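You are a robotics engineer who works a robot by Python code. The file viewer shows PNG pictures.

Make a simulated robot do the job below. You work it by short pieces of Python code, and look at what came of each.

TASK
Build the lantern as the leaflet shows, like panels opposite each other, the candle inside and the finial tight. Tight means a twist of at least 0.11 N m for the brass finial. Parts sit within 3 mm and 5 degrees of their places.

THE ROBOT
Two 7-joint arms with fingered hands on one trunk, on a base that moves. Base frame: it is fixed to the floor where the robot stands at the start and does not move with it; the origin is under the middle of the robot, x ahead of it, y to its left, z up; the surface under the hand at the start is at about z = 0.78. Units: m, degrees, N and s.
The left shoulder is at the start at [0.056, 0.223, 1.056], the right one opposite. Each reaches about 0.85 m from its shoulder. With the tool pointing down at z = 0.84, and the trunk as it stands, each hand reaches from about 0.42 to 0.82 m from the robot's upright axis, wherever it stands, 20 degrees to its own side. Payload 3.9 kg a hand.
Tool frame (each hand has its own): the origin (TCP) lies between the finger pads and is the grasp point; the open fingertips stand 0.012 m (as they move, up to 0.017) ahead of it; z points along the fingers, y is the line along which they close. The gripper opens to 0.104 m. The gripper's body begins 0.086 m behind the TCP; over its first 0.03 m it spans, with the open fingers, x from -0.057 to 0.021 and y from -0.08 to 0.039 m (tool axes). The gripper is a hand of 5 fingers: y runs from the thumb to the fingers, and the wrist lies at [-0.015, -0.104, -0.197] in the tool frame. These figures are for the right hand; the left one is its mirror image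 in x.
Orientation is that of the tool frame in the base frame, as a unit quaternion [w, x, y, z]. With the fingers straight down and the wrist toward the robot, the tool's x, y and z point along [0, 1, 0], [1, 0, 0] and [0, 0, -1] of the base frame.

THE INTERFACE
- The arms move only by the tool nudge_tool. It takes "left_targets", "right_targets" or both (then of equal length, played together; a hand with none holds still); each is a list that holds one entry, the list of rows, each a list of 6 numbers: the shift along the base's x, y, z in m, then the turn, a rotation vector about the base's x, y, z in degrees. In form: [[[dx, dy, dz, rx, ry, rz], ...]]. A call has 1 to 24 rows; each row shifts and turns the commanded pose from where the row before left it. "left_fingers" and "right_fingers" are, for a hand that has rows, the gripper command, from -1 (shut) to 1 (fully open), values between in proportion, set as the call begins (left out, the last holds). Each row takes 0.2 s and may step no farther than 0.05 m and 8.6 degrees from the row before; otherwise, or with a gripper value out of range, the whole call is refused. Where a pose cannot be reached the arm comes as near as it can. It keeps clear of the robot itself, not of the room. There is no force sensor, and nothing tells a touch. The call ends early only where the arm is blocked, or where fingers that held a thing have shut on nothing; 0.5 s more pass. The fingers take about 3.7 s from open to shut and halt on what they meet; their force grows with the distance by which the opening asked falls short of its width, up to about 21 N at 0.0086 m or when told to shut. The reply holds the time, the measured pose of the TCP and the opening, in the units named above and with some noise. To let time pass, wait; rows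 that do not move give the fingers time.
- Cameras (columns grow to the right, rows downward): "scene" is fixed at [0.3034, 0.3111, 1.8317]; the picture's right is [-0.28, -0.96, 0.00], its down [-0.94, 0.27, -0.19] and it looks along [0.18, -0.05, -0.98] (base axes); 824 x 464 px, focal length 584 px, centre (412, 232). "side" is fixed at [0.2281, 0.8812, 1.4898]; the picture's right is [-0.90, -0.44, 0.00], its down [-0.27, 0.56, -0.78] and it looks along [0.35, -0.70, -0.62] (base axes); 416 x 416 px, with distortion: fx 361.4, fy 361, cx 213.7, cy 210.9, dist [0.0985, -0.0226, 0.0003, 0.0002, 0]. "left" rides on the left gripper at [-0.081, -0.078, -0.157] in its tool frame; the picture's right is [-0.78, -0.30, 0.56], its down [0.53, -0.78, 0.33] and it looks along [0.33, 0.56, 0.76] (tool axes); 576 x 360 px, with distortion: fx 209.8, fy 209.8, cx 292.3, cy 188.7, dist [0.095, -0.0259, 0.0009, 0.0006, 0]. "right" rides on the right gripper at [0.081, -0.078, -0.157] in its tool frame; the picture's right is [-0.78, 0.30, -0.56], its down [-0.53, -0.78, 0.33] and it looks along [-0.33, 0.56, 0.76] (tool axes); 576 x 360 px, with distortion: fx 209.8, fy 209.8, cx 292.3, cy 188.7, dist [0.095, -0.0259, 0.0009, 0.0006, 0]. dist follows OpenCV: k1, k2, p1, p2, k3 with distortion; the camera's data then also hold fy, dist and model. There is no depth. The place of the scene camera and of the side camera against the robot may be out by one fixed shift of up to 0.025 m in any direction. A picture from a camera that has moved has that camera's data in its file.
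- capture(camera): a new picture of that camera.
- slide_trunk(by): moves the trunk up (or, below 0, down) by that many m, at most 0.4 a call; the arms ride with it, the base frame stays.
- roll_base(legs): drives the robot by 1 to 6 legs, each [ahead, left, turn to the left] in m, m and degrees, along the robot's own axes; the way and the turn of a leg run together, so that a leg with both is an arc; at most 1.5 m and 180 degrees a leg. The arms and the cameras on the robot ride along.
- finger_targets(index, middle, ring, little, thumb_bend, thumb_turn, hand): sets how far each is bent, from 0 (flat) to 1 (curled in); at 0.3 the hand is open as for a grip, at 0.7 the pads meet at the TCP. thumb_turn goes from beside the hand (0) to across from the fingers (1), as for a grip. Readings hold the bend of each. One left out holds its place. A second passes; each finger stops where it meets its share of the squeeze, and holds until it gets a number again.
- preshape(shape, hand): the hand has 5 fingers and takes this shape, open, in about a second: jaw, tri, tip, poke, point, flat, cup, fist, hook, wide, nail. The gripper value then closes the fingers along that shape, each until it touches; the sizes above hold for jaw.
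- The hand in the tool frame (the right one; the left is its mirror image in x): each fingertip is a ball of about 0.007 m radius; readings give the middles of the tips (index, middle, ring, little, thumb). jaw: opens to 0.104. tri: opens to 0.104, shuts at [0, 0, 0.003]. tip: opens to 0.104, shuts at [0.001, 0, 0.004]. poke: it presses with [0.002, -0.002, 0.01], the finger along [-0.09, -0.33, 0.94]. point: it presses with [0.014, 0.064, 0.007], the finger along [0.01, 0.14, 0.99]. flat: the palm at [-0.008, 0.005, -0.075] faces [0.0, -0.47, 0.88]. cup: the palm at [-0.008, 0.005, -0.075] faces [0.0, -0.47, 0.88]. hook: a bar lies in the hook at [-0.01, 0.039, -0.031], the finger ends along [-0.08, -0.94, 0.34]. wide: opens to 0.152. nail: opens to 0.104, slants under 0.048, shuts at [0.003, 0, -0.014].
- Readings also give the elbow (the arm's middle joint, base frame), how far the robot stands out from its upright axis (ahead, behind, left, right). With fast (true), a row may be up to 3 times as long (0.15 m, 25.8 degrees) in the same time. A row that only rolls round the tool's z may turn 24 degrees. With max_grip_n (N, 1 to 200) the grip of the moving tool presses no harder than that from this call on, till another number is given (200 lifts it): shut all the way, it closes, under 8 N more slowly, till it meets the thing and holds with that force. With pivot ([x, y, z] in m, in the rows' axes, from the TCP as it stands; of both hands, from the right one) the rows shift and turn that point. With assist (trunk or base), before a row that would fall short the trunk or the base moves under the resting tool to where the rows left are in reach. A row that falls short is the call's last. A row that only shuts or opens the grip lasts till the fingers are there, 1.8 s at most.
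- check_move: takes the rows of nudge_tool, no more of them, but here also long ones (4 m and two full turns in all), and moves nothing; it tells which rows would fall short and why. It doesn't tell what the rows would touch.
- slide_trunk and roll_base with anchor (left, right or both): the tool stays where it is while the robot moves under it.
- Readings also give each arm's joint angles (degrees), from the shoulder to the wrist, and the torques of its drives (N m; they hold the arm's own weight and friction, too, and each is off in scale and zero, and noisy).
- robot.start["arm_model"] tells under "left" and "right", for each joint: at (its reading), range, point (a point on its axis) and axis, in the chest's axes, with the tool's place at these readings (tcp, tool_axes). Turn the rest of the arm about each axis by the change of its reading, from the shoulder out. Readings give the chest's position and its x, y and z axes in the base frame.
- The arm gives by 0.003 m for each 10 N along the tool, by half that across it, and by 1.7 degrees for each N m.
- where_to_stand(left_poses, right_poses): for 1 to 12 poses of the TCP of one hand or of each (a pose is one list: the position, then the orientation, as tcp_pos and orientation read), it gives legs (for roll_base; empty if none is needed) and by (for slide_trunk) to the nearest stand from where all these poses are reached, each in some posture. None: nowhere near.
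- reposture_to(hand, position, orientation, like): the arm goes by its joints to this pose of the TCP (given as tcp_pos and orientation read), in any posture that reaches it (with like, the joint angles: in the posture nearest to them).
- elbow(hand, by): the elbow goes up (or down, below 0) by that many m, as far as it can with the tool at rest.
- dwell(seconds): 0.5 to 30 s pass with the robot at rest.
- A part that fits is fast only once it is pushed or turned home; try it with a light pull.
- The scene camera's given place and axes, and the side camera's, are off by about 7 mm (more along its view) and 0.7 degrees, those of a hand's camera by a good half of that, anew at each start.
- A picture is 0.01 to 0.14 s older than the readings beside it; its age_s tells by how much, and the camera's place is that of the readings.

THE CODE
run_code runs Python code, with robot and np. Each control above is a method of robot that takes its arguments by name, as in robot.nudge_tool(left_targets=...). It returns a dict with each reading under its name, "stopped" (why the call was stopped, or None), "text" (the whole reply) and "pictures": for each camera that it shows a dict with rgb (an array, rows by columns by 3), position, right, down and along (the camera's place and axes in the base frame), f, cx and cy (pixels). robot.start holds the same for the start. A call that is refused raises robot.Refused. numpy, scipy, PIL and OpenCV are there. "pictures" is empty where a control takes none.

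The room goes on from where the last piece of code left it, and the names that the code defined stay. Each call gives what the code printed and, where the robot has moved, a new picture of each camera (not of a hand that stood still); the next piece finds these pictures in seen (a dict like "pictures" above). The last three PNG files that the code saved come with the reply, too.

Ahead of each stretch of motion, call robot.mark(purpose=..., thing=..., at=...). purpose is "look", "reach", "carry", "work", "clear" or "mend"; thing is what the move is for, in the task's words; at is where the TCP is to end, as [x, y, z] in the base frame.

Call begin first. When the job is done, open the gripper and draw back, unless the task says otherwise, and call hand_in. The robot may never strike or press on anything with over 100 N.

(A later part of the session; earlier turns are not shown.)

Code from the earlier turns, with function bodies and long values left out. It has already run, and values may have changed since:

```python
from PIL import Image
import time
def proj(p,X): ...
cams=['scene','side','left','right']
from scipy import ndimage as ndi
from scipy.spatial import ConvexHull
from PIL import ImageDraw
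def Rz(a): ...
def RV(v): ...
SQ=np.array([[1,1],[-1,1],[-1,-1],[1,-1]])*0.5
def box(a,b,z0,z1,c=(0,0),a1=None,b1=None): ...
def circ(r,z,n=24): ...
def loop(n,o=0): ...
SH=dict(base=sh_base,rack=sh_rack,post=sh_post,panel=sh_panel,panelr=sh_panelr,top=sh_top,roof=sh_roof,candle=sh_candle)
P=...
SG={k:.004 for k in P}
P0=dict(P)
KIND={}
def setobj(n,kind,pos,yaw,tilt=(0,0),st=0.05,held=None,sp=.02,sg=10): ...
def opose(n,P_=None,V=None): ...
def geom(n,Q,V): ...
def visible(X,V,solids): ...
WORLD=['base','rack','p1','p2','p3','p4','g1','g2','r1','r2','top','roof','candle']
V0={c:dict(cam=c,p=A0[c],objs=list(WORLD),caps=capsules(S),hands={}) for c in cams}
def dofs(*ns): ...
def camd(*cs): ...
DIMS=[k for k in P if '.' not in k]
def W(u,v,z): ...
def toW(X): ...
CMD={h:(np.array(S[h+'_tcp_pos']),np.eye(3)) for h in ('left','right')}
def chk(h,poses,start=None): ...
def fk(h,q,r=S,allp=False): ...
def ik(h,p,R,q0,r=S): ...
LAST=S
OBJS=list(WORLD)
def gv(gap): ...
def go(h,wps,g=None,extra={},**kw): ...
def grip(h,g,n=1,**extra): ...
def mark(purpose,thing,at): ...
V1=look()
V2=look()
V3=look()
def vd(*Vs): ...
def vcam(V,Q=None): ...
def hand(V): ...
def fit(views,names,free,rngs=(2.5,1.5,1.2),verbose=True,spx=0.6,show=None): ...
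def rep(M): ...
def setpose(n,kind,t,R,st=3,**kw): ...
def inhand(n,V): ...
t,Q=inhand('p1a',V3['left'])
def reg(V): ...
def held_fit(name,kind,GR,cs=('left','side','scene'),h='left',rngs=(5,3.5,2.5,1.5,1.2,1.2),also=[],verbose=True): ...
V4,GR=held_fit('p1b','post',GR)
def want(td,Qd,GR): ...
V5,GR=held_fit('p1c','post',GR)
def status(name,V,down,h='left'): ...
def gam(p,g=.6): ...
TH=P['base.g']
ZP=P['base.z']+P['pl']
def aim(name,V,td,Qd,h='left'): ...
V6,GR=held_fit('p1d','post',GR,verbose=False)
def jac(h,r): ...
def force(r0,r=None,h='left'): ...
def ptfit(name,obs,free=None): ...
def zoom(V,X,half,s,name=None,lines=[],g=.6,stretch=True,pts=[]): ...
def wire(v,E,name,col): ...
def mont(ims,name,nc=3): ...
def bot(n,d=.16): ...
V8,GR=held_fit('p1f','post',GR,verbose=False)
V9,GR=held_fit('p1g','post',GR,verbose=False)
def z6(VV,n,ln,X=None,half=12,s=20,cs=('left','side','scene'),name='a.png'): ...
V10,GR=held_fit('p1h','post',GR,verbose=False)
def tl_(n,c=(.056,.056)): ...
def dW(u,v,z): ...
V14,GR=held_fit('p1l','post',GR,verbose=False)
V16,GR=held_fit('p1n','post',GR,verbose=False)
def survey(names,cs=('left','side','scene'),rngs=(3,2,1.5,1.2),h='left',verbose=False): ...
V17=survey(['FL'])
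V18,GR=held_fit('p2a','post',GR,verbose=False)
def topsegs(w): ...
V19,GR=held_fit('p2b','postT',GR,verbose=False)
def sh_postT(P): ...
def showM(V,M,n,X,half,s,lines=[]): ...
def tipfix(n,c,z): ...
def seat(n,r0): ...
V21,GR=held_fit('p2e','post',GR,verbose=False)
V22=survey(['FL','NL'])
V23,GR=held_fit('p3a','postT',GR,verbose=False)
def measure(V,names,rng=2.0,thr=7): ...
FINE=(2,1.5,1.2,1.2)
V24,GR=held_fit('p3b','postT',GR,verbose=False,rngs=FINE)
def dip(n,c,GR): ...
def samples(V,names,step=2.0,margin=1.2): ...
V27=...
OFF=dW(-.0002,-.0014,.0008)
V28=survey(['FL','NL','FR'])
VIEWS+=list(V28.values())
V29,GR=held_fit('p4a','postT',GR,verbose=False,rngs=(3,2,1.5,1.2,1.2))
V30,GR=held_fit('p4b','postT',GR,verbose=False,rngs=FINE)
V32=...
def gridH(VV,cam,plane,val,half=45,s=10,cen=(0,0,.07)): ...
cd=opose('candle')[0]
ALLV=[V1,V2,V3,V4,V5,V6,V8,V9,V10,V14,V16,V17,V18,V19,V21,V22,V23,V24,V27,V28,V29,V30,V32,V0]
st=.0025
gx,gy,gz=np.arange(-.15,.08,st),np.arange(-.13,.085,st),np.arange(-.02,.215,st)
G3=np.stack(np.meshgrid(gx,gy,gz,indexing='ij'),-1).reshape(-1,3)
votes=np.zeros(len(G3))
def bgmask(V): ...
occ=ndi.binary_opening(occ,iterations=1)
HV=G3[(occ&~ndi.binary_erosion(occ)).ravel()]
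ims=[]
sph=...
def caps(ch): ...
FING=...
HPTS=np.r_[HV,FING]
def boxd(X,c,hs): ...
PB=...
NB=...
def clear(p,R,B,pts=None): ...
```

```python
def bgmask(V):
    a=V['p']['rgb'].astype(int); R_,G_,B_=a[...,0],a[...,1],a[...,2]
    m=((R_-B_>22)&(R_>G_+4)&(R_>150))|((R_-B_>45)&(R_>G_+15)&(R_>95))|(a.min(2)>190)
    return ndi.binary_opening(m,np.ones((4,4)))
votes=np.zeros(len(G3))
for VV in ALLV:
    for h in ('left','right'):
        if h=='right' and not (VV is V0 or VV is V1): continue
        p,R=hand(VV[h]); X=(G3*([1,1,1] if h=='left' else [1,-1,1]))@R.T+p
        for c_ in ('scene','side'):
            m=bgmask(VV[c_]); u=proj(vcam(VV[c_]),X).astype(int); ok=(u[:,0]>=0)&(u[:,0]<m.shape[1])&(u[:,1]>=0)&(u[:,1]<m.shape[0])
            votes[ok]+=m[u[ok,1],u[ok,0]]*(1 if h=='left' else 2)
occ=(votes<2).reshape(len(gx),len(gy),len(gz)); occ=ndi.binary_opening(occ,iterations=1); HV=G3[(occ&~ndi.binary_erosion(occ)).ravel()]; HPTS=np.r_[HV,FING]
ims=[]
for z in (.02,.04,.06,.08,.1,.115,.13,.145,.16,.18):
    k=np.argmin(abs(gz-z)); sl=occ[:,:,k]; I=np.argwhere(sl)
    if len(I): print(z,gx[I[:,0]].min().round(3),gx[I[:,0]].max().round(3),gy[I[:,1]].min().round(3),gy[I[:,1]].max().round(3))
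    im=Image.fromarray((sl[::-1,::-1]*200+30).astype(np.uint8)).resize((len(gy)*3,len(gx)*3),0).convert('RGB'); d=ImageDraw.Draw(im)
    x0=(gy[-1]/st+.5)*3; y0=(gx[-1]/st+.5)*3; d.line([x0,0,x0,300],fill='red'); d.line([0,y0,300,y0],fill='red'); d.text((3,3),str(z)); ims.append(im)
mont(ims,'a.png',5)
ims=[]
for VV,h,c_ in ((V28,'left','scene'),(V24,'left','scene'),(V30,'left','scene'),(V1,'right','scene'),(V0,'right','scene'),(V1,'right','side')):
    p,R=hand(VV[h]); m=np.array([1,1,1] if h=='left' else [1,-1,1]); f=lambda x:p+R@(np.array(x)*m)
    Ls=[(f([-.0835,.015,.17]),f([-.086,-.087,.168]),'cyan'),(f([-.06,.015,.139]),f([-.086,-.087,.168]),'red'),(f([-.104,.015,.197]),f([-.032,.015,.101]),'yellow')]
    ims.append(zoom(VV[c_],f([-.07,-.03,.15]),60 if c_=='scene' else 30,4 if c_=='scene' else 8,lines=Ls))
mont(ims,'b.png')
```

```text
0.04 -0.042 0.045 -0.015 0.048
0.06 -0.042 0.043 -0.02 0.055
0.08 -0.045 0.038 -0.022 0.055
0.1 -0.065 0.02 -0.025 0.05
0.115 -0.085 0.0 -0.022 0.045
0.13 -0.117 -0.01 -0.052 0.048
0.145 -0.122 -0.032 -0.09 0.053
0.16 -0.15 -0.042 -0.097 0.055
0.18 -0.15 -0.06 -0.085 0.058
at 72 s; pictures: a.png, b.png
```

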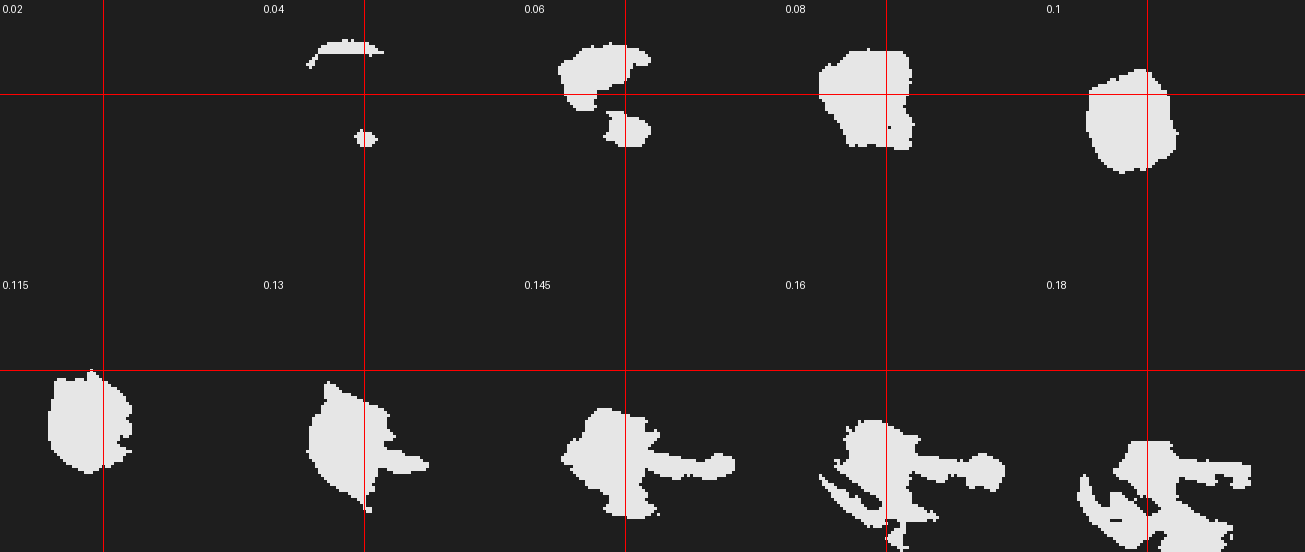

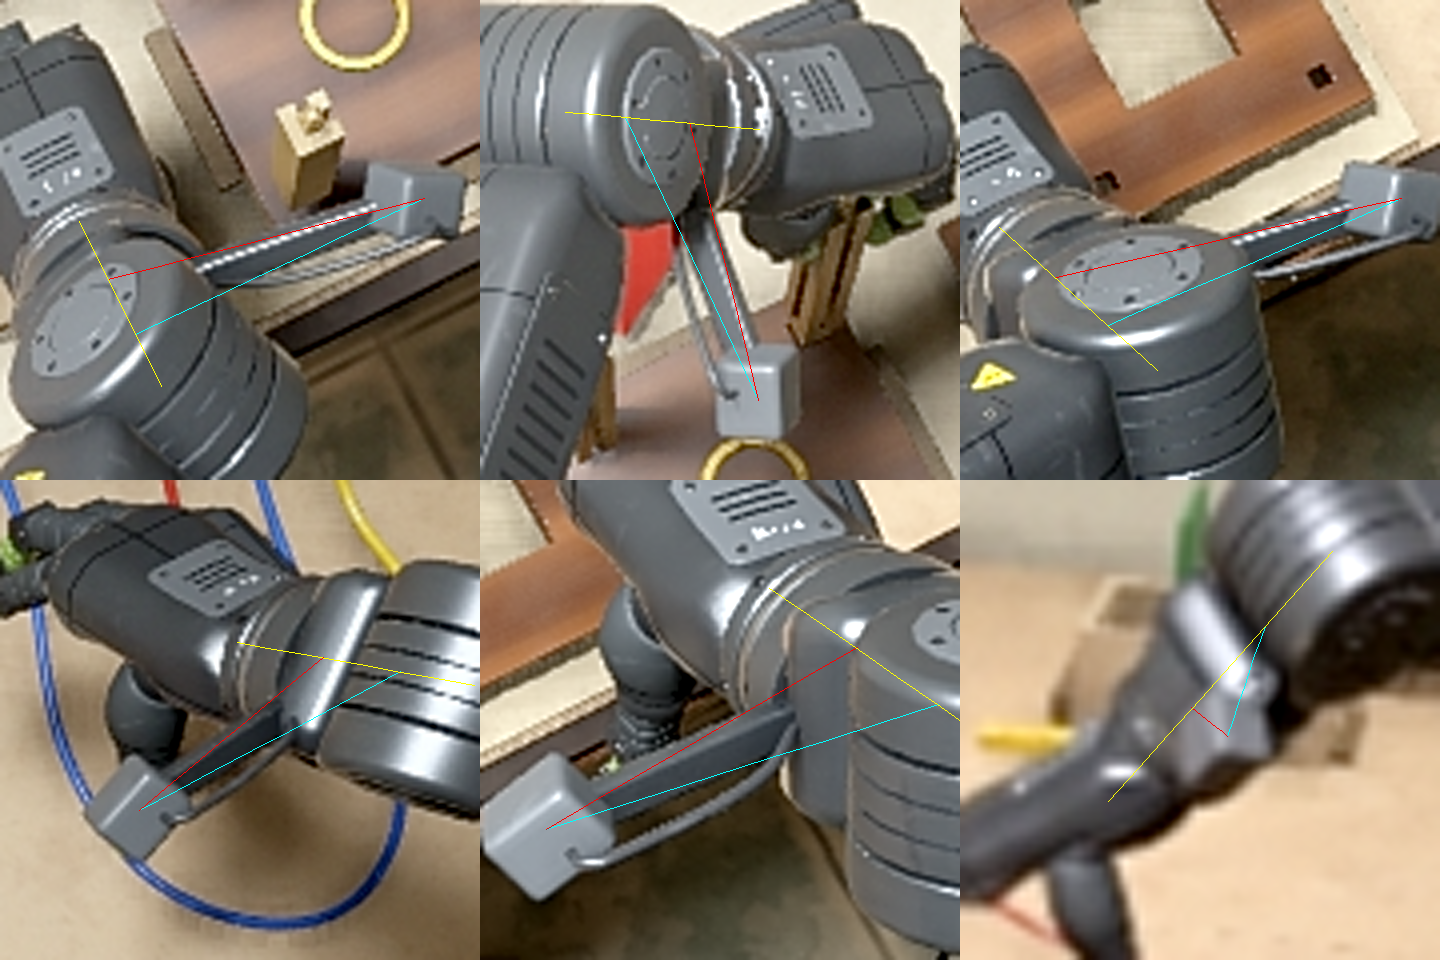

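```python
for roll in (0,3,6):
    print('roll',roll,'place',[(y,float(round(1000*min(clear([0,0,z],Rz(y)@RV([roll,0,0]),PB).min() for z in (.854,.87,.89,.92)),1))) for y in (-3,0,3,6,9,12,15)])
    print('   pick',[(y,float(round(1000*clear([.0493,.202,.826],Rz(y)@RV([roll,0,0]),PB+NB).min(),1))) for y in (40,50,60,70,80)])
print(clear([0,0,.854],Rz(5),PB)); print(clear([.0493,.202,.826],Rz(65),PB+NB))
q=np.array(LAST['left_joint angles'])
for p,y in ((W(-.056,-.056,1.0),0),(W(0,.07,1.0),30),(W(.049,.202,1.0),65),(W(.049,.202,.826),65),(W(0,0,1.0),5),(W(0,0,.854),5)):
    q,e=ik('left',p,Rz(TH+y),q,LAST); pts=fk('left',q,LAST,True)[2]; print(np.round(q),round(e,2),toW(pts[3]),toW(pts[5]))
# ring
for k,v in (('ri',.021),('ro',.026)): P[k]=P0[k]=v; SG[k]=.003
SH['ring']=lambda P:[(circ(P['ri'],0,32),loop(32),False),(circ(P['ro'],0,32),loop(32),False)]
setobj('ring','ring',W(0,0,.817),0,sg=.01)
Vs=[V0['scene'],V0['left'],V17['left'],V18['left'],V24['left'],V28['left'],V10['left'],V19['left']]
for V in Vs: V['objs'].append('ring')
M=fit(Vs,['ring'],dofs('ring')+['ri','ro'],rngs=(2,1.5,1.2,1.2)); print(toW(opose('ring')[0]))
mont([showM(V,M,'ring',W(0,0,.817),40,6) for V in (V17['left'],V24['left'],V28['left'])],'a.png')
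```

```text
roll 0 place [(-3, 0.6), (0, 1.0), (3, 1.3), (6, 3.2), (9, 5.2), (12, 3.6), (15, 1.0)]
   pick [(40, 0.7), (50, 4.9), (60, 10.0), (70, 14.9), (80, 11.3)]
roll 3 place [(-3, 4.0), (0, 5.4), (3, 6.5), (6, 7.1), (9, 3.9), (12, 0.7), (15, -1.4)]
   pick [(40, -0.0), (50, 3.1), (60, 9.1), (70, 9.3), (80, 6.5)]
roll 6 place [(-3, 9.3), (0, 9.5), (3, 7.2), (6, 3.3), (9, -0.1), (12, -1.6), (15, -2.9)]
   pick [(40, -1.8), (50, 3.0), (60, 8.1), (70, 5.6), (80, 2.3)]
[0.012  0.0024 0.015  0.0297 0.0367 0.0093 0.0097 0.05  ]
[0.0228 0.0413 0.1174 0.0968 0.0217 0.0382 0.1232 0.0963 0.0298 0.0131 0.0454 0.0142]
[-33. 142.  65. 122.  86. -76.  92.] 0.0 [-0.2142  0.2527  1.2489] [-0.1603 -0.041   1.1972]
[-30. 133.  54. 115.  84. -87. 100.] 0.0 [-0.2368  0.2978  1.2321] [-0.0978  0.0308  1.1972]
[-31. 130.  46.  97.  84. -97. 109.] 0.0 [-0.2373  0.3117  1.216 ] [-0.0087  0.1138  1.1972]
[-49. 130.  39. 102.  72. -81. 126.] 0.0 [-0.1984  0.3063  1.1601] [-0.0086  0.1138  1.0232]
[-33. 136.  59. 116.  84. -74.  83.] 0.0 [-0.2229  0.2829  1.2319] [-0.1052  0.0058  1.1972]
[-46. 139.  46. 122.  62. -63. 103.] 0.01 [-0.1817  0.2628  1.1925] [-0.1052  0.0058  1.0512]
n 468 med|e| 0.084
ring x=503.28(0.09) y=201.24(0.06) z=820.44(0.21) a=-0.00(0.05) b=0.00(0.05) g=-0.00(0.01)
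dims ri=20.08(0.05) ro=24.12(0.05)
[-0.     -0.0001  0.8204]
at 72 s; pictures: a.png
```

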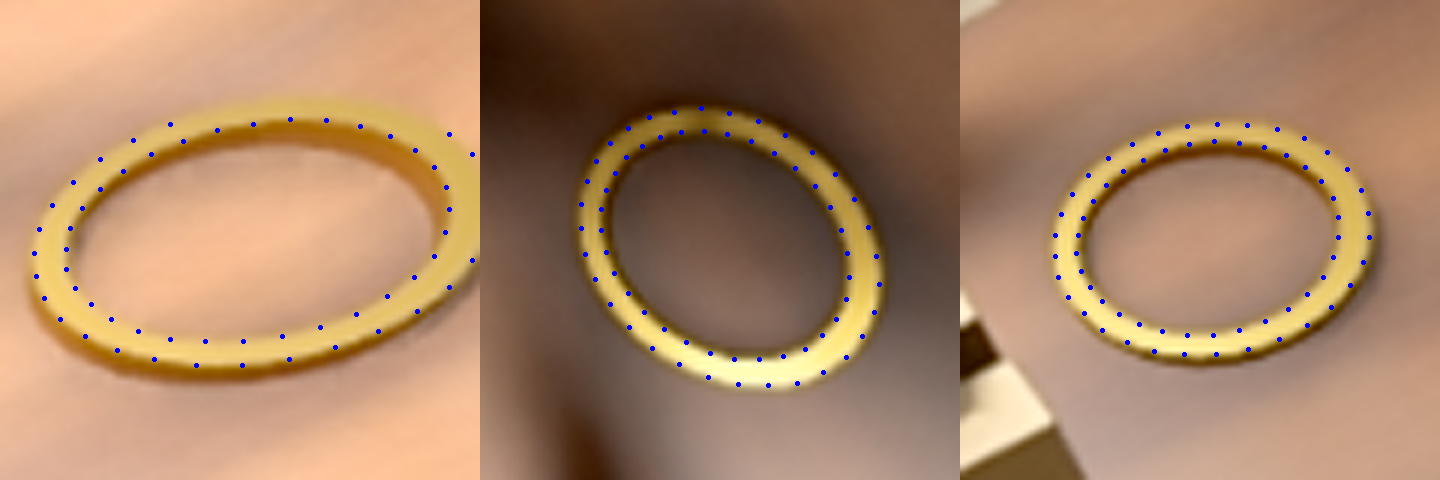

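```python
SH['cyl']=lambda P:[(np.r_[circ(P['cr'],0,72),circ(P['cr'],-P['ch'],72)],loop(72)+loop(72,72),True),(box(.006,.006,0,.014),[],True)]
SAMP1=samples
def samples(V,names,step=2.0,margin=1.2):
    out=SAMP1(V,names,step,margin)
    for n in out:
        if KIND[n]!='cyl': continue
        cam=vcam(V); t,Q=opose(n); d=Q.T@(cam['position']-t); a=np.arctan2(d[1],d[0]); b=np.arccos(min(1,P['cr']/np.hypot(d[0],d[1])))
        v=geom(n,P,V)[0][0]; I=np.repeat([int(round((a+s*b)/(2*np.pi)*72))%72 for s in (1,-1)],10); T=np.tile(np.linspace(.15,.9,10),2)[:,None]; J=I+72
        X=v[I]*(1-T)+v[J]*T; u=proj(cam,X); tg=proj(cam,X+(v[J]-v[I])*.01)-u; tg/=np.linalg.norm(tg,axis=1)[:,None]
        ok=visible(X,V,[ConvexHull(g[0]).equations for m in V['objs'] if m!=n for g in geom(m,P,V) if g[2]])
        for k,val in dict(I=I,J=J,T=T,u=u,tg=tg).items(): out[n][k]=np.concatenate([out[n][k],val[ok]])
    return out
KIND['candle']='cyl'; P['ch']=.048
M=fit(VIEWS,['candle'],dofs('candle')+['cr','ch'],rngs=(2,1.5,1.2)); cd=opose('candle')[0]; print(toW(cd))
OBJS.append('ring')
mark('clear','post',CMD['left'][0]+[0,0,.065])
go('left',[(CMD['left'][0]+dW(.0005,0,.001),None)],g=gv(.04),n=4)
RC=Rz(TH+62)@RV([5,0,0]); tc=cd+[0,0,-.008]-dW(-.0003,-.0008,.0012)
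mark('reach','candle',tc)
p=CMD['left'][0].copy(); p[2]=1.008
go('left',[(p,None),(np.r_[tc[:2],1.008],RC),(tc+[0,0,.04],RC)],g=gv(.054),step=.04,astep=8,rnd=.015)
setobj('NR','post',W(-.056,-.056,ZP),TH,st=2,sg=4,sp=.003); OBJS.append('NR')
V33=survey(['FL','NL','FR','NR']); print(toW(cd),LAST['left_fingertips'])
```

```text
n 2053 med|e| 0.128
candle x=514.18(0.06) y=409.01(0.04) z=832.79(0.11) a=-0.05(0.05) b=-0.01(0.05) g=-0.00(0.01)
dims cr=18.87(0.03) ch=47.80(0.21)
[0.0493 0.2021 0.8328]
left t 74.3 W [-0.0566 -0.0557  0.9392] err mm [-1.3 -0.8  0.6] deg [-0.17  0.15  0.15] gap 0.0393 q [-39.1, 142.0, 60.5, 126.6, 77.0, -71.6, 97.3] tq [15.04, 1.7, 7.11, -3.04, -0.5, -0.11, 0.01]
left t 78.0 W [0.0493 0.2032 0.867 ] err mm [-0.3  0.2  3.4] deg [-0.19 -0.1   0.15] gap 0.0528 q [-45.1, 130.3, 41.8, 100.2, 77.0, -87.4, 115.7] tq [16.48, 5.76, 7.25, -2.27, -0.45, -0.33, -0.04]
FL top [0.0557 0.056  0.9632] bot [0.0562 0.0559 0.8132] yaw -89.47 {}
NL top [-0.0564  0.0558  0.9641] bot [-0.0564  0.0564  0.8141] yaw -0.49 {('side', 78.0): (15, 0.08), ('scene', 78.0): (44, 0.14)}
FR top [ 0.0556 -0.0558  0.9636] bot [ 0.0559 -0.0559  0.8136] yaw -89.14 {('scene', 78.0): (59, 0.12)}
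NR top [-0.0564 -0.056   0.9637] bot [-0.056  -0.0562  0.8137] yaw -0.57 {('side', 78.0): (3, 0.12), ('scene', 78.0): (55, 0.14)}
hand [0.0508 0.2029 0.8661] err [1.2 0.  2.5] [-0.17 -0.31  0.09]
[0.0493 0.2021 0.8328] [[-0.0088, 0.0332, 0.0037], [0.0091, 0.0347, 0.004], [0.0248, -0.0071, -0.0542], [0.0359, -0.008, -0.0616], [-0.0005, -0.0353, 0.0033]]
at 78 s; pictures: scene, left, side
```

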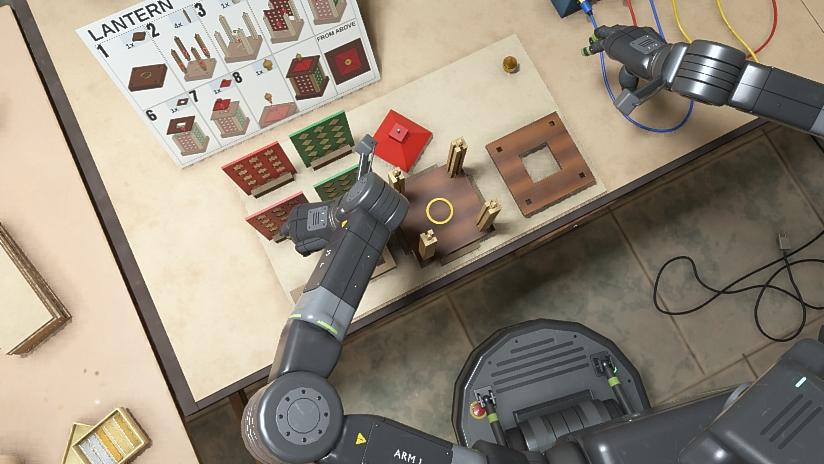

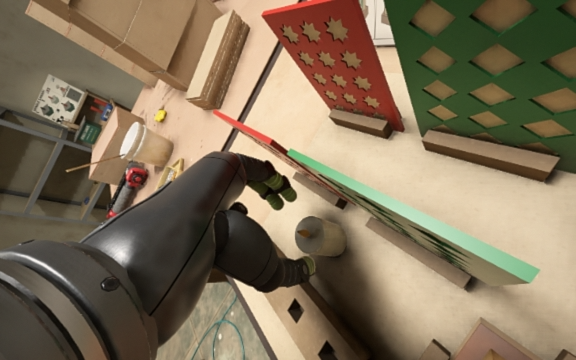

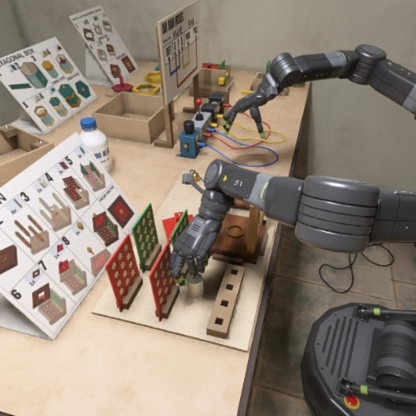

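```python
VIEWS+=list(V33.values())
POSTS=['FL','NL','FR','NR']; STAT=WORLD+POSTS
t=time.time()
M=fit(VIEWS,STAT,dofs(*STAT)+DIMS+camd(*cams)+vd(*VIEWS),rngs=(2,1.5,1.2),show=STAT+cams+['dims']); rep(M); print(time.time()-t)
TH=P['base.g']; ZP=P['base.z']+P['pl']; setobj('ring','ring',W(0,0,P['base.z']+.007),0,sg=.01)
p,R=hand(V33['left']); cd=opose('candle')[0]; d=cd+[0,0,-.008]-p; print(d,p-CMD['left'][0])
r0=LAST
go('left',[(CMD['left'][0]+d,None)],step=.015); force(r0)
V34=survey(['candle'],rngs=FINE); GR=inhand('candle',V34['left']); print(GR[0])
```

```text
n 24683 med|e| 0.111
base x=503.10(0.42) y=201.06(0.36) z=813.34(1.26) a=0.01(0.04) b=-0.01(0.04) g=10.75(0.10)
rack x=434.67(0.36) y=399.51(0.34) z=807.24(1.27) a=-0.00(0.05) b=0.01(0.05) g=10.77(0.10)
p1 x=421.08(0.40) y=470.22(0.38) z=957.19(1.29) a=0.04(0.10) b=-0.07(0.10) g=11.25(0.41)
p2 x=430.04(0.36) y=422.85(0.34) z=957.60(1.28) a=0.15(0.06) b=-0.07(0.07) g=11.62(0.31)
p3 x=438.98(0.33) y=375.98(0.33) z=957.50(1.26) a=-0.02(0.04) b=-0.04(0.06) g=11.25(0.23)
p4 x=447.99(0.33) y=328.88(0.32) z=957.57(1.26) a=-0.00(0.03) b=-0.05(0.04) g=10.64(0.16)
g1 x=583.30(0.34) y=348.37(0.39) z=932.47(1.26) a=0.05(0.03) b=2.49(0.08) g=10.76(0.10)
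g2 x=676.36(0.37) y=366.20(0.49) z=932.77(1.27) a=0.03(0.04) b=2.51(0.10) g=10.88(0.13)
r1 x=560.86(0.39) y=466.29(0.39) z=932.44(1.26) a=0.01(0.04) b=2.40(0.08) g=10.77(0.11)
r2 x=654.02(0.43) y=483.96(0.48) z=932.77(1.28) a=0.01(0.04) b=2.43(0.09) g=10.74(0.11)
top x=542.33(0.68) y=-5.07(0.43) z=809.24(1.27) a=0.00(0.04) b=-0.01(0.04) g=10.81(0.10)
roof x=658.06(0.42) y=233.41(0.48) z=798.57(1.27) a=0.04(0.05) b=0.02(0.04) g=42.91(0.11)
candle x=513.81(0.36) y=408.63(0.35) z=832.67(1.26) a=-0.06(0.05) b=-0.01(0.05) g=-0.00(0.01)
FL x=547.38(0.39) y=266.61(0.37) z=963.35(1.26) a=0.20(0.10) b=-0.10(0.06) g=-78.60(0.23)
NL x=437.50(0.38) y=245.63(0.34) z=963.74(1.27) a=-0.07(0.05) b=-0.04(0.07) g=10.02(0.23)
FR x=568.12(0.58) y=156.76(0.44) z=963.70(1.44) a=0.11(0.16) b=-0.08(0.12) g=-78.63(0.30)
NR x=458.33(0.73) y=135.65(0.69) z=963.68(2.35) a=-0.13(0.32) b=-0.09(0.26) g=10.18(1.31)
dims bs=149.71(0.10) bt=24.00(4.00) hp=111.97(0.05) hs=14.30(0.07) ra=43.99(0.07) rb=189.58(0.18) rt=22.92(0.22) pw=19.64(0.02) pl=149.99(0.17) nt=4.24(0.03) nw=100.03(0.08) nh=147.99(4.00) ts=149.43(0.12) tt=10.00(4.00) tc=59.92(0.10) th=9.02(0.14) fs=92.02(0.10) fh=30.41(0.14) fk=26.00(0.10) fh2=44.14(0.13) cr=18.85(0.03) ch=47.81(0.21)
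scene 0=-2.67(0.67) 1=11.45(0.76) 2=-11.48(1.36) 3=-2.75(0.68) 4=3.00(0.65) 5=-1.95(1.62)
side 0=3.44(1.15) 1=15.53(1.25) 2=0.39(1.09) 3=-0.94(0.80) 4=-8.19(1.41) 5=0.81(1.25)
left 0=3.79(0.79) 1=-0.57(0.53) 2=-1.38(0.96) 3=-3.33(1.05) 4=3.65(0.72) 5=-1.68(1.31)
right 0=-0.10(0.93) 1=-1.97(0.83) 2=-0.19(1.11) 3=0.22(1.37) 4=0.80(1.40) 5=2.41(1.58)
{('scene', 0.0): (1169, 0.11), ('side', 0.0): (523, 0.11), ('left', 0.0): (976, 0.11), ('right', 0.0): (765, 0.15), ('scene', 4.5): (1180, 0.1), ('side', 4.5): (354, 0.11), ('left', 4.5): (1383, 0.1), ('right', 4.5): (481, 0.15), ('left', 5.6): (1554, 0.11), ('left', 8.1): (1374, 0.11), ('side', 8.1): (310, 0.11), ('left', 9.7): (1247, 0.11), ('left', 12.9): (774, 0.11), ('side', 12.9): (413, 0.12), ('scene', 12.9): (565, 0.09), ('side', 9.7): (280, 0.12), ('scene', 9.7): (1156, 0.09), ('left', 31.2): (1377, 0.12), ('side', 31.2): (404, 0.11), ('scene', 31.2): (1138, 0.08), ('left', 44.4): (1216, 0.11), ('side', 44.4): (398, 0.11), ('scene', 44.4): (1062, 0.09), ('left', 62.3): (1214, 0.13), ('side', 62.3): (439, 0.13), ('scene', 62.3): (1093, 0.12), ('left', 78.0): (673, 0.16), ('side', 78.0): (277, 0.17), ('scene', 78.0): (888, 0.14)}
26.339788913726807
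[-0.0011 -0.0014 -0.0419] [0.0006 0.0002 0.003 ]
left t 79.1 W [0.0479 0.202  0.8248] err mm [-0.8  0.1  3.2] deg [ 0.02 -0.25  0.14] gap 0.0528 q [-49.7, 131.0, 40.3, 100.4, 74.3, -83.5, 119.7] tq [16.1, 4.44, 7.11, -2.12, -0.51, -0.33, 0.08]
 force [-0.7  1.5 -0.8] torque [-0.21 -0.3  -0.07]
candle top [0.049  0.2022 0.8322] bot [0.049  0.202  0.6822] yaw -10.75 {('left', 79.1): (80, 0.25), ('side', 79.1): (47, 0.21)}
hand [0.049  0.2025 0.8251] err [0.4 0.7 3.5] [-0.01 -0.26  0.14]
[-0.0003  0.0005  0.007 ]
at 79 s; pictures: scene, left, side
```

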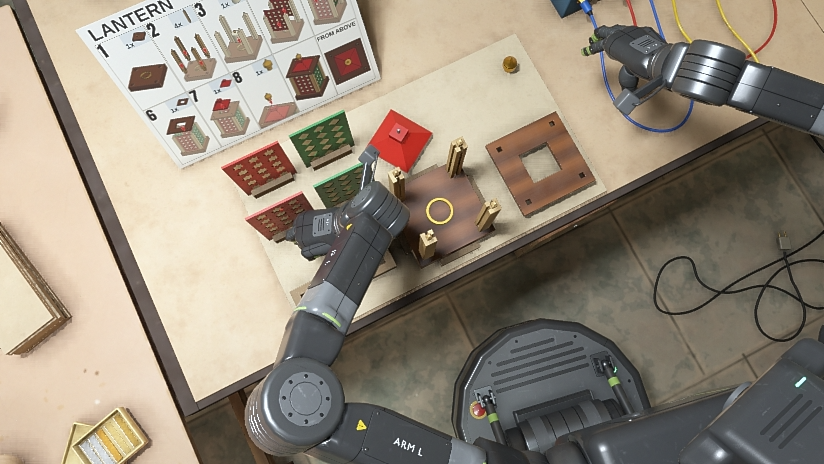

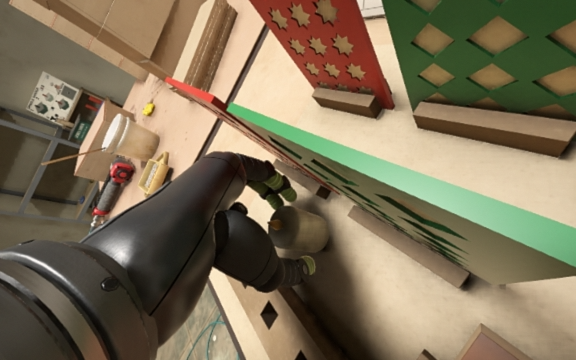

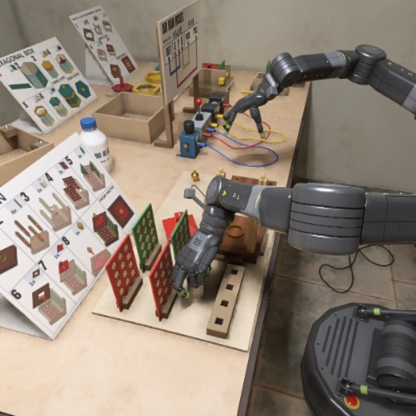

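```python
grip('left',-1,n=1)
if LAST['left_finger_gap']>.039: grip('left',-1,n=1)
mark('carry','candle',W(0,0,.854))
p=CMD['left'][0].copy(); p[2]=1.0
go('left',[(p,None)],step=.035)
OBJS.remove('candle')
V35,GR=held_fit('ca','cyl',GR,verbose=True,rngs=(3,2,1.5,1.2,1.2)); print(LAST['left_fingertips'])
M=[m for V in V35.values() for m in measure(V,['ca'],1.2)]
mont([showM(V35[k],M,'ca',bot('ca',.02),h_,240//h_) for k,h_ in (('left',40),('side',20),('scene',24))],'a.png')
```

```text
left t 81.5 W [0.0479 0.202  0.8244] err mm [-0.8  0.1  2.8] deg [-0.09 -0.23  0.15] gap 0.0318 q [-49.7, 131.0, 40.3, 100.4, 74.3, -83.5, 119.7] tq [16.94, 4.48, 7.32, -2.09, -0.47, -0.4, 0.02]
[0.59, 0.59, 1.0, 1.0, 0.57, 1.0] [[-0.0083, 0.0224, 0.0036], [0.0096, 0.0211, 0.0038], [0.025, -0.006, -0.064], [0.0359, -0.0065, -0.069], [-0.0007, -0.0249, 0.0031]]
left t 83.5 W [0.0481 0.2015 1.001 ] err mm [-0.5 -0.4  1. ] deg [-0.19 -0.1   0.26] gap 0.0318 q [-31.9, 132.3, 46.0, 94.5, 85.6, -98.7, 103.3] tq [15.27, 7.07, 7.3, -2.62, -0.64, -0.18, 0.08]
n 2130 med|e| 0.138
ca x=513.72(0.19) y=407.87(0.26) z=1010.30(0.25) a=-0.99(0.37) b=0.52(0.31) g=0.20(3.98)
{('left', 83.5): (71, 0.11), ('side', 83.5): (59, 0.14)}
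 in hand [0.0003 0.0005 0.0091] [ -4.5936  -1.9846 -72.8041] | W [0.049  0.2012 1.0103] [ -0.9426   0.6051 -10.5512] | hand err [ 0.  -0.8  1.2] [-0.16 -0.2   0.3 ]
[[-0.0083, 0.0224, 0.0036], [0.0096, 0.0211, 0.0038], [0.0247, -0.0034, -0.0657], [0.037, -0.0051, -0.0716], [-0.0007, -0.0249, 0.0031]]
at 83 s; pictures: scene, left, side, a.png
```

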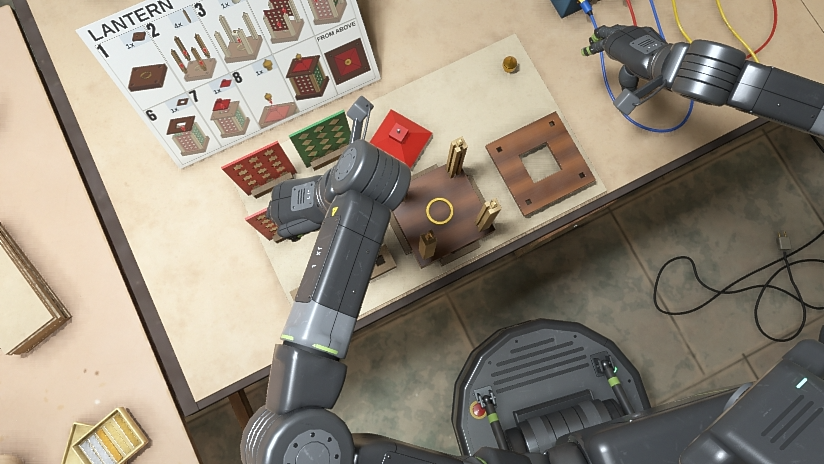

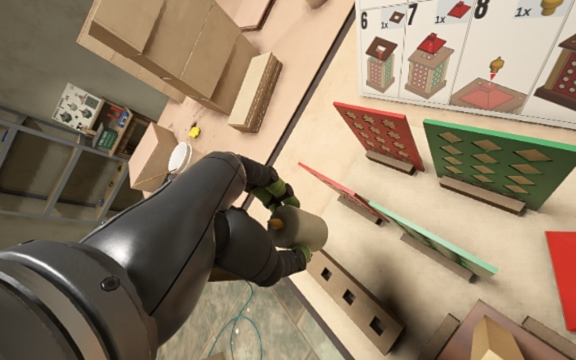

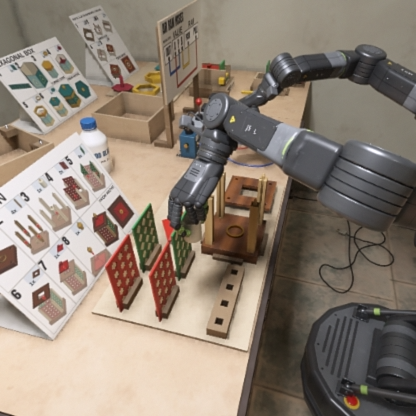

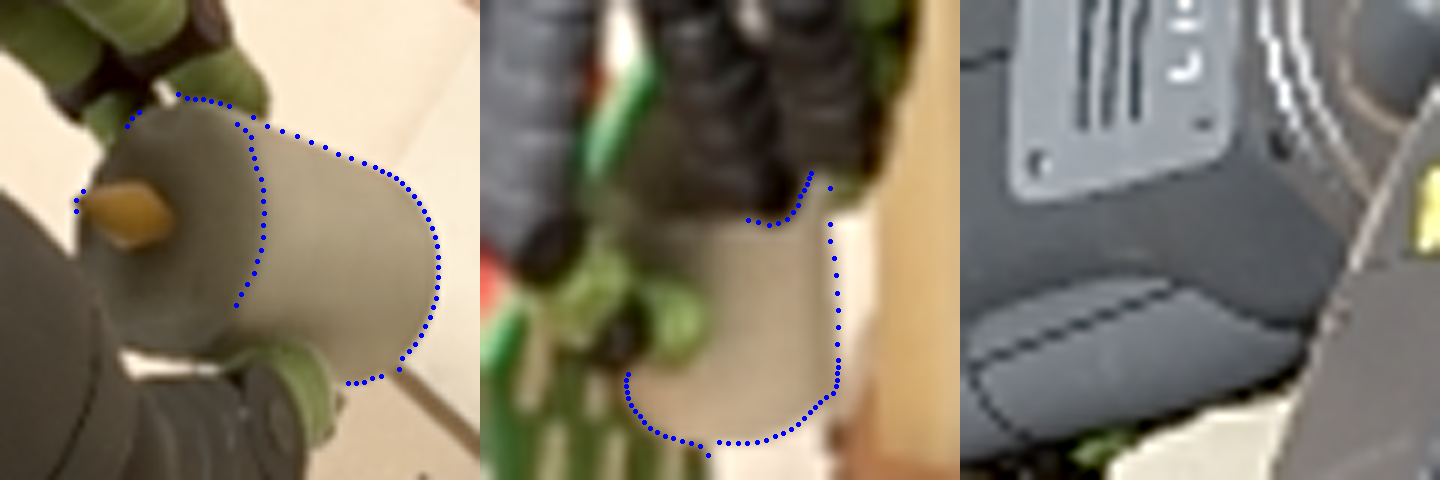

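```python
RP=Rz(TH+2)@RV([5,0,0]); o=dW(-.0002,-.0003,.002)
go('left',[(W(.01,.12,1.025),Rz(TH+36)@RV([5,0,0])),(W(0,0,1.022)-o,RP),(W(0,0,.868)-o,RP)],step=.032,astep=8,rnd=.012); r0=LAST
V36,GR=held_fit('cb','cyl',GR,verbose=True,rngs=FINE,also=POSTS); status('cb',V36['left'],P['ch'])
M=[m for V in V36.values() for m in measure(V,['cb'],1.2)]
mont([showM(V36[k],M,'cb',bot('cb',.02),h_,240//h_) for k,h_ in (('left',48),('side',40),('scene',60))],'a.png')
```

```text
left t 86.6 W [-0.0022 -0.0018  0.868 ] err mm [-1.9 -2.5  2. ] deg [ 0.04  0.11 -0.16] gap 0.0318 q [-47.4, 139.4, 51.7, 121.0, 64.8, -69.4, 95.6] tq [16.41, 1.97, 7.19, -1.71, -0.58, -0.11, 0.06]
n 2397 med|e| 0.139
cb x=502.70(0.43) y=199.45(0.34) z=876.42(0.32) a=-1.64(0.87) b=1.19(0.41) g=-60.14(3.97)
FL x=547.34(0.32) y=266.56(0.35) z=963.68(0.30) a=0.02(0.23) b=-0.09(0.32) g=-78.57(1.02)
NL x=437.91(0.24) y=245.81(1.34) z=962.72(1.31) a=0.17(0.88) b=0.28(0.18) g=9.73(0.49)
FR x=568.19(0.26) y=156.34(0.17) z=963.26(0.19) a=0.35(0.24) b=0.13(0.10) g=-79.01(0.28)
NR x=458.37(0.13) y=135.15(0.17) z=963.51(0.20) a=0.03(0.07) b=0.00(0.06) g=9.98(0.19)
{('left', 86.6): (32, 0.14), ('side', 86.6): (72, 0.21)}
 in hand [0.001  0.0005 0.0085] [ -5.0651  -1.2471 -72.8027] | W [-0.0007 -0.0015  0.8764] [ -0.6894   2.0554 -70.881 ] | hand err [-1.9 -1.5  1.9] [ 0.15  0.06 -0.12]
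cb in hand [0.001  0.0005 0.0085] [ -5.07  -1.25 -72.8 ] | top [-0.0007 -0.0015  0.8764] bottom [-0.0023 -0.001   0.8286] yaw -70.89 | hand err [-1.9 -1.5  1.9] [ 0.15  0.06 -0.12]
at 87 s; pictures: scene, left, side, a.png
```

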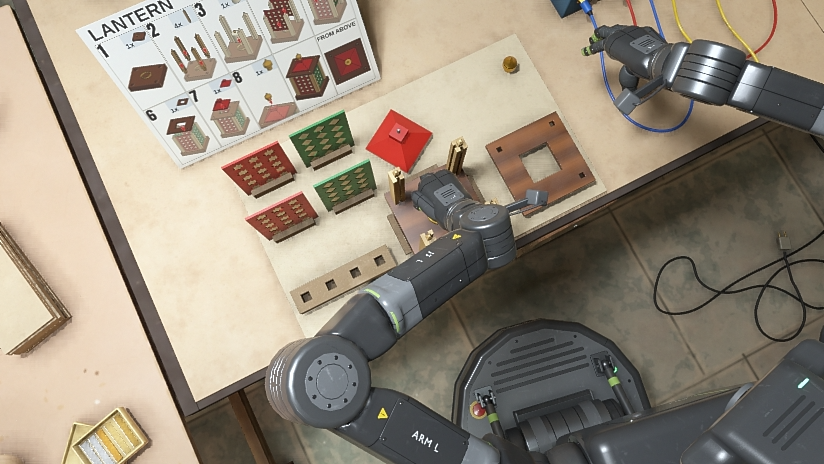

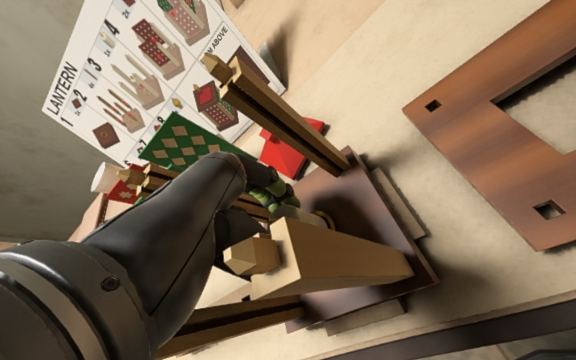

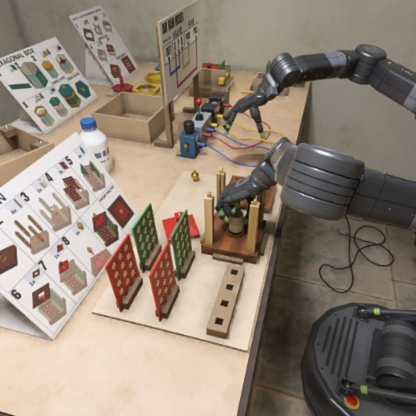

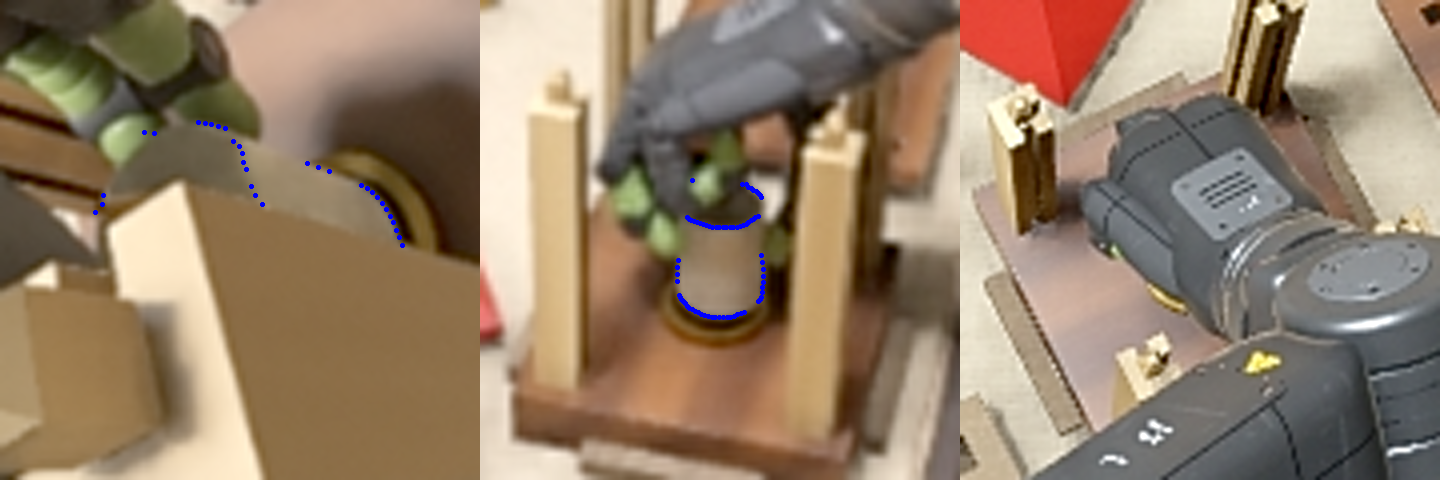

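```python
def cfix(n,z): b=toW(bot(n,P['ch'])); return dW(-b[0],-b[1],P['base.z']+z-b[2])
go('left',[(CMD['left'][0]+cfix('cb',.0095)*[.7,.7,1],None)],n=2); r0=LAST
V37,GR=held_fit('cc','cyl',GR,verbose=False,rngs=FINE); status('cc',V37['left'],P['ch'])
d=cfix('cc',.004)
if np.linalg.norm(d[:2])<.0012:
    go('left',[(CMD['left'][0]+d*[.8,.8,0.1],None),(CMD['left'][0]+d*[.8,.8,1],None)],n=3,rnd=0,ease=False); F=force(r0)
    V37,GR=held_fit('cc','cyl',GR,verbose=False,rngs=FINE); status('cc',V37['left'],P['ch'])
M=[m for V in V37.values() for m in measure(V,['cc'],1.2)]
mont([showM(V37[k],M,'cc',bot('cc',.03),h_,360//h_) for k,h_ in (('left',45),('side',20))],'a.png')
```

```text
left t 87.2 W [0.0007 0.0002 0.8629] err mm [-1.  -1.   2.7] deg [ 0.05  0.1  -0.07] gap 0.0315 q [-48.0, 139.4, 51.3, 120.5, 64.0, -68.9, 95.8] tq [15.94, 2.14, 7.37, -1.55, -0.59, -0.11, 0.07]
{('left', 87.2): (41, 0.11), ('side', 87.2): (48, 0.22)}
 in hand [0.0002 0.0002 0.0099] [ -4.5589  -1.6016 -72.8637] | W [ 0.0013 -0.0007  0.8727] [ -0.1789   1.72   -70.9159] | hand err [-0.8 -1.   2.5] [ 0.16  0.06 -0.08]
cc in hand [0.0002 0.0002 0.0099] [ -4.56  -1.6  -72.86] | top [ 0.0013 -0.0007  0.8727] bottom [ 0.0001 -0.0001  0.8249] yaw -70.92 | hand err [-0.8 -1.   2.5] [ 0.16  0.06 -0.08]
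left t 88.3 W [ 0.     -0.0005  0.8555] err mm [-1.4 -1.8  2.8] deg [ 0.05  0.1  -0.07] gap 0.0311 q [-48.9, 139.6, 50.8, 120.5, 62.8, -68.5, 96.6] tq [15.88, 2.9, 7.6, -1.45, -0.6, -0.27, 0.07]
 force [-0.6 -1.   0.3] torque [ 0.31 -0.11  0.18]
{('left', 88.3): (34, 0.24), ('side', 88.3): (47, 0.17)}
 in hand [0.0002 0.0004 0.0102] [ -4.8645  -2.334  -72.809 ] | W [ 0.0012 -0.0001  0.8657] [ -0.485    0.9788 -70.9275] | hand err [-0.7 -0.7  2.8] [ 0.14  0.07 -0.11]
cc in hand [0.0002 0.0004 0.0102] [ -4.86  -2.33 -72.81] | top [ 0.0012 -0.0001  0.8657] bottom [ 0.0004 -0.      0.8179] yaw -70.93 | hand err [-0.7 -0.7  2.8] [ 0.14  0.07 -0.11]
at 88 s; pictures: scene, left, side, a.png
```

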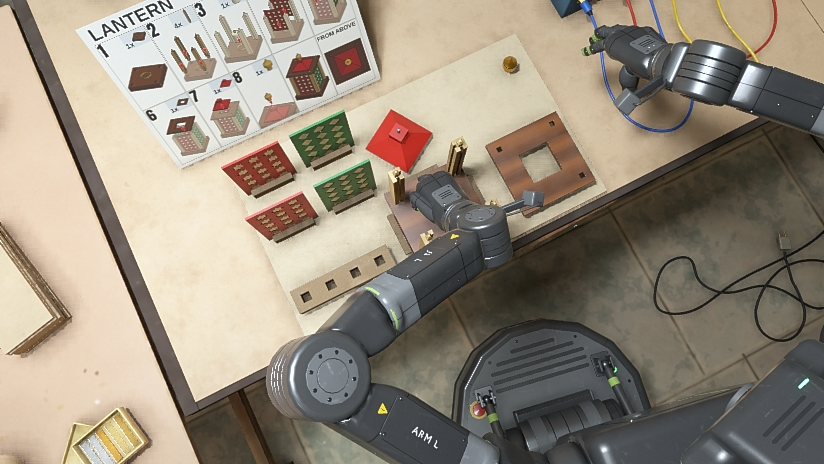

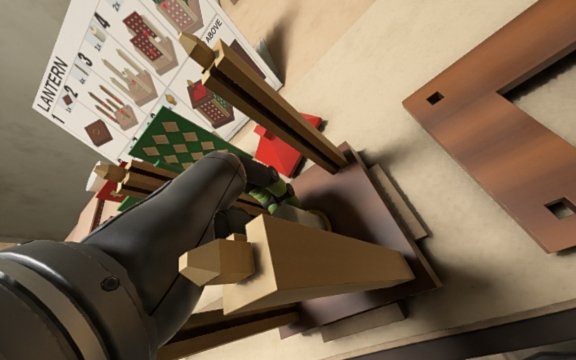

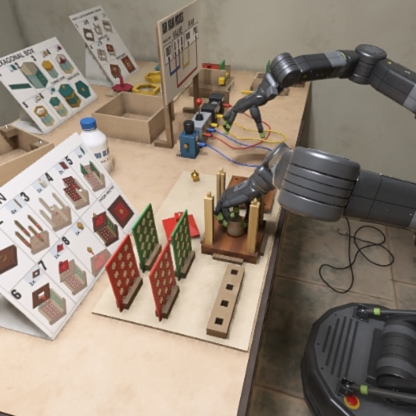

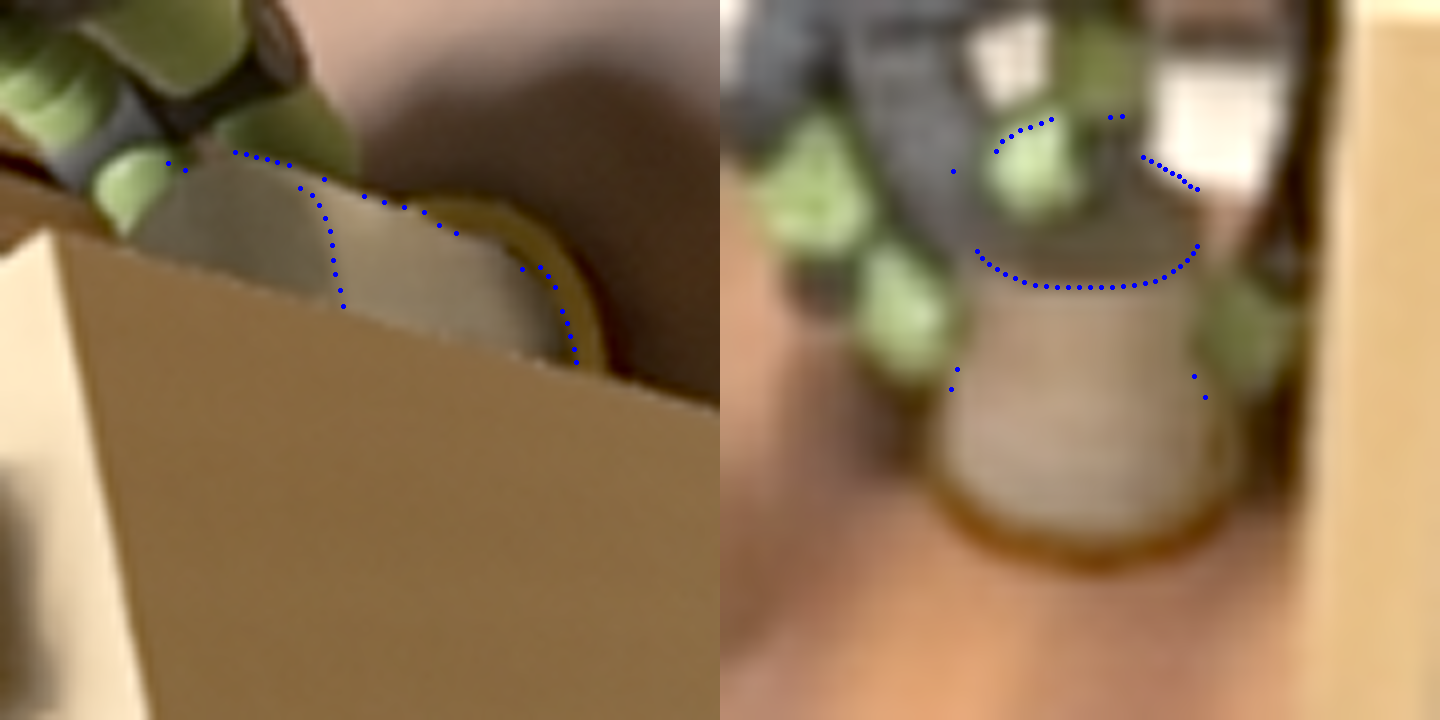

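```python
go('left',[(CMD['left'][0]+dW(-.0003,0,-.0045),None)],n=2,ease=False); F=force(r0)
V38,GR=held_fit('cd','cyl',GR,verbose=False,rngs=FINE); status('cd',V38['left'],P['ch'])
assert P['cd.z']<.8635
mark('clear','candle',W(0,0,1.0))
go('left',[(CMD['left'][0]+dW(0,0,.001),None)],g=gv(.05),n=4)
setobj('cand','cyl',W(0,0,P['base.z']+P['ch']),0,st=2,sg=.01,sp=.003); OBJS.append('cand')
OFF=dW(0,-.0008,.0018)
t,Q=opose('r1'); tr1=t+Q@[0,0,-.012]-OFF
mark('reach','red panel',tr1)
p=CMD['left'][0].copy(); p[2]=1.008
go('left',[(p,None),(W(.07,.17,1.008),Q),(tr1+[0,0,.065],Q),(tr1+[0,0,.04],Q)],step=.035,astep=8,rnd=.012)
V39=survey(POSTS+['cand'])
```

```text
left t 88.9 W [ 0.0002 -0.0002  0.8537] err mm [-1.  -1.5  5.5] deg [ 0.15 -0.13 -0.08] gap 0.0314 q [-49.3, 139.7, 50.7, 120.5, 62.3, -68.4, 97.1] tq [13.33, 3.08, 5.41, -1.35, -0.18, 0.14, 0.07]
 force [ 1.8 -1.7 -7.2] torque [0.2  0.06 0.11]
{('left', 88.9): (30, 0.13), ('side', 88.9): (47, 0.25)}
 in hand [0.0006 0.0016 0.0105] [ -4.3998  -3.2793 -72.6939] | W [0.0013 0.0005 0.8641] [  0.074   -0.1474 -70.8268] | hand err [-0.6 -1.2  5.3] [ 0.1  -0.12 -0.08]
cd in hand [0.0006 0.0016 0.0105] [ -4.4   -3.28 -72.69] | top [0.0013 0.0005 0.8641] bottom [0.0014 0.0005 0.8163] yaw -70.83 | hand err [-0.6 -1.2  5.3] [ 0.1  -0.12 -0.08]
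Traceback (most recent call last):
  File "code57", line 4, in <module>
    assert P['cd.z']<.8635
           ^^^^^^^^^^^^^^^
AssertionError
at 89 s; pictures: scene, side
```

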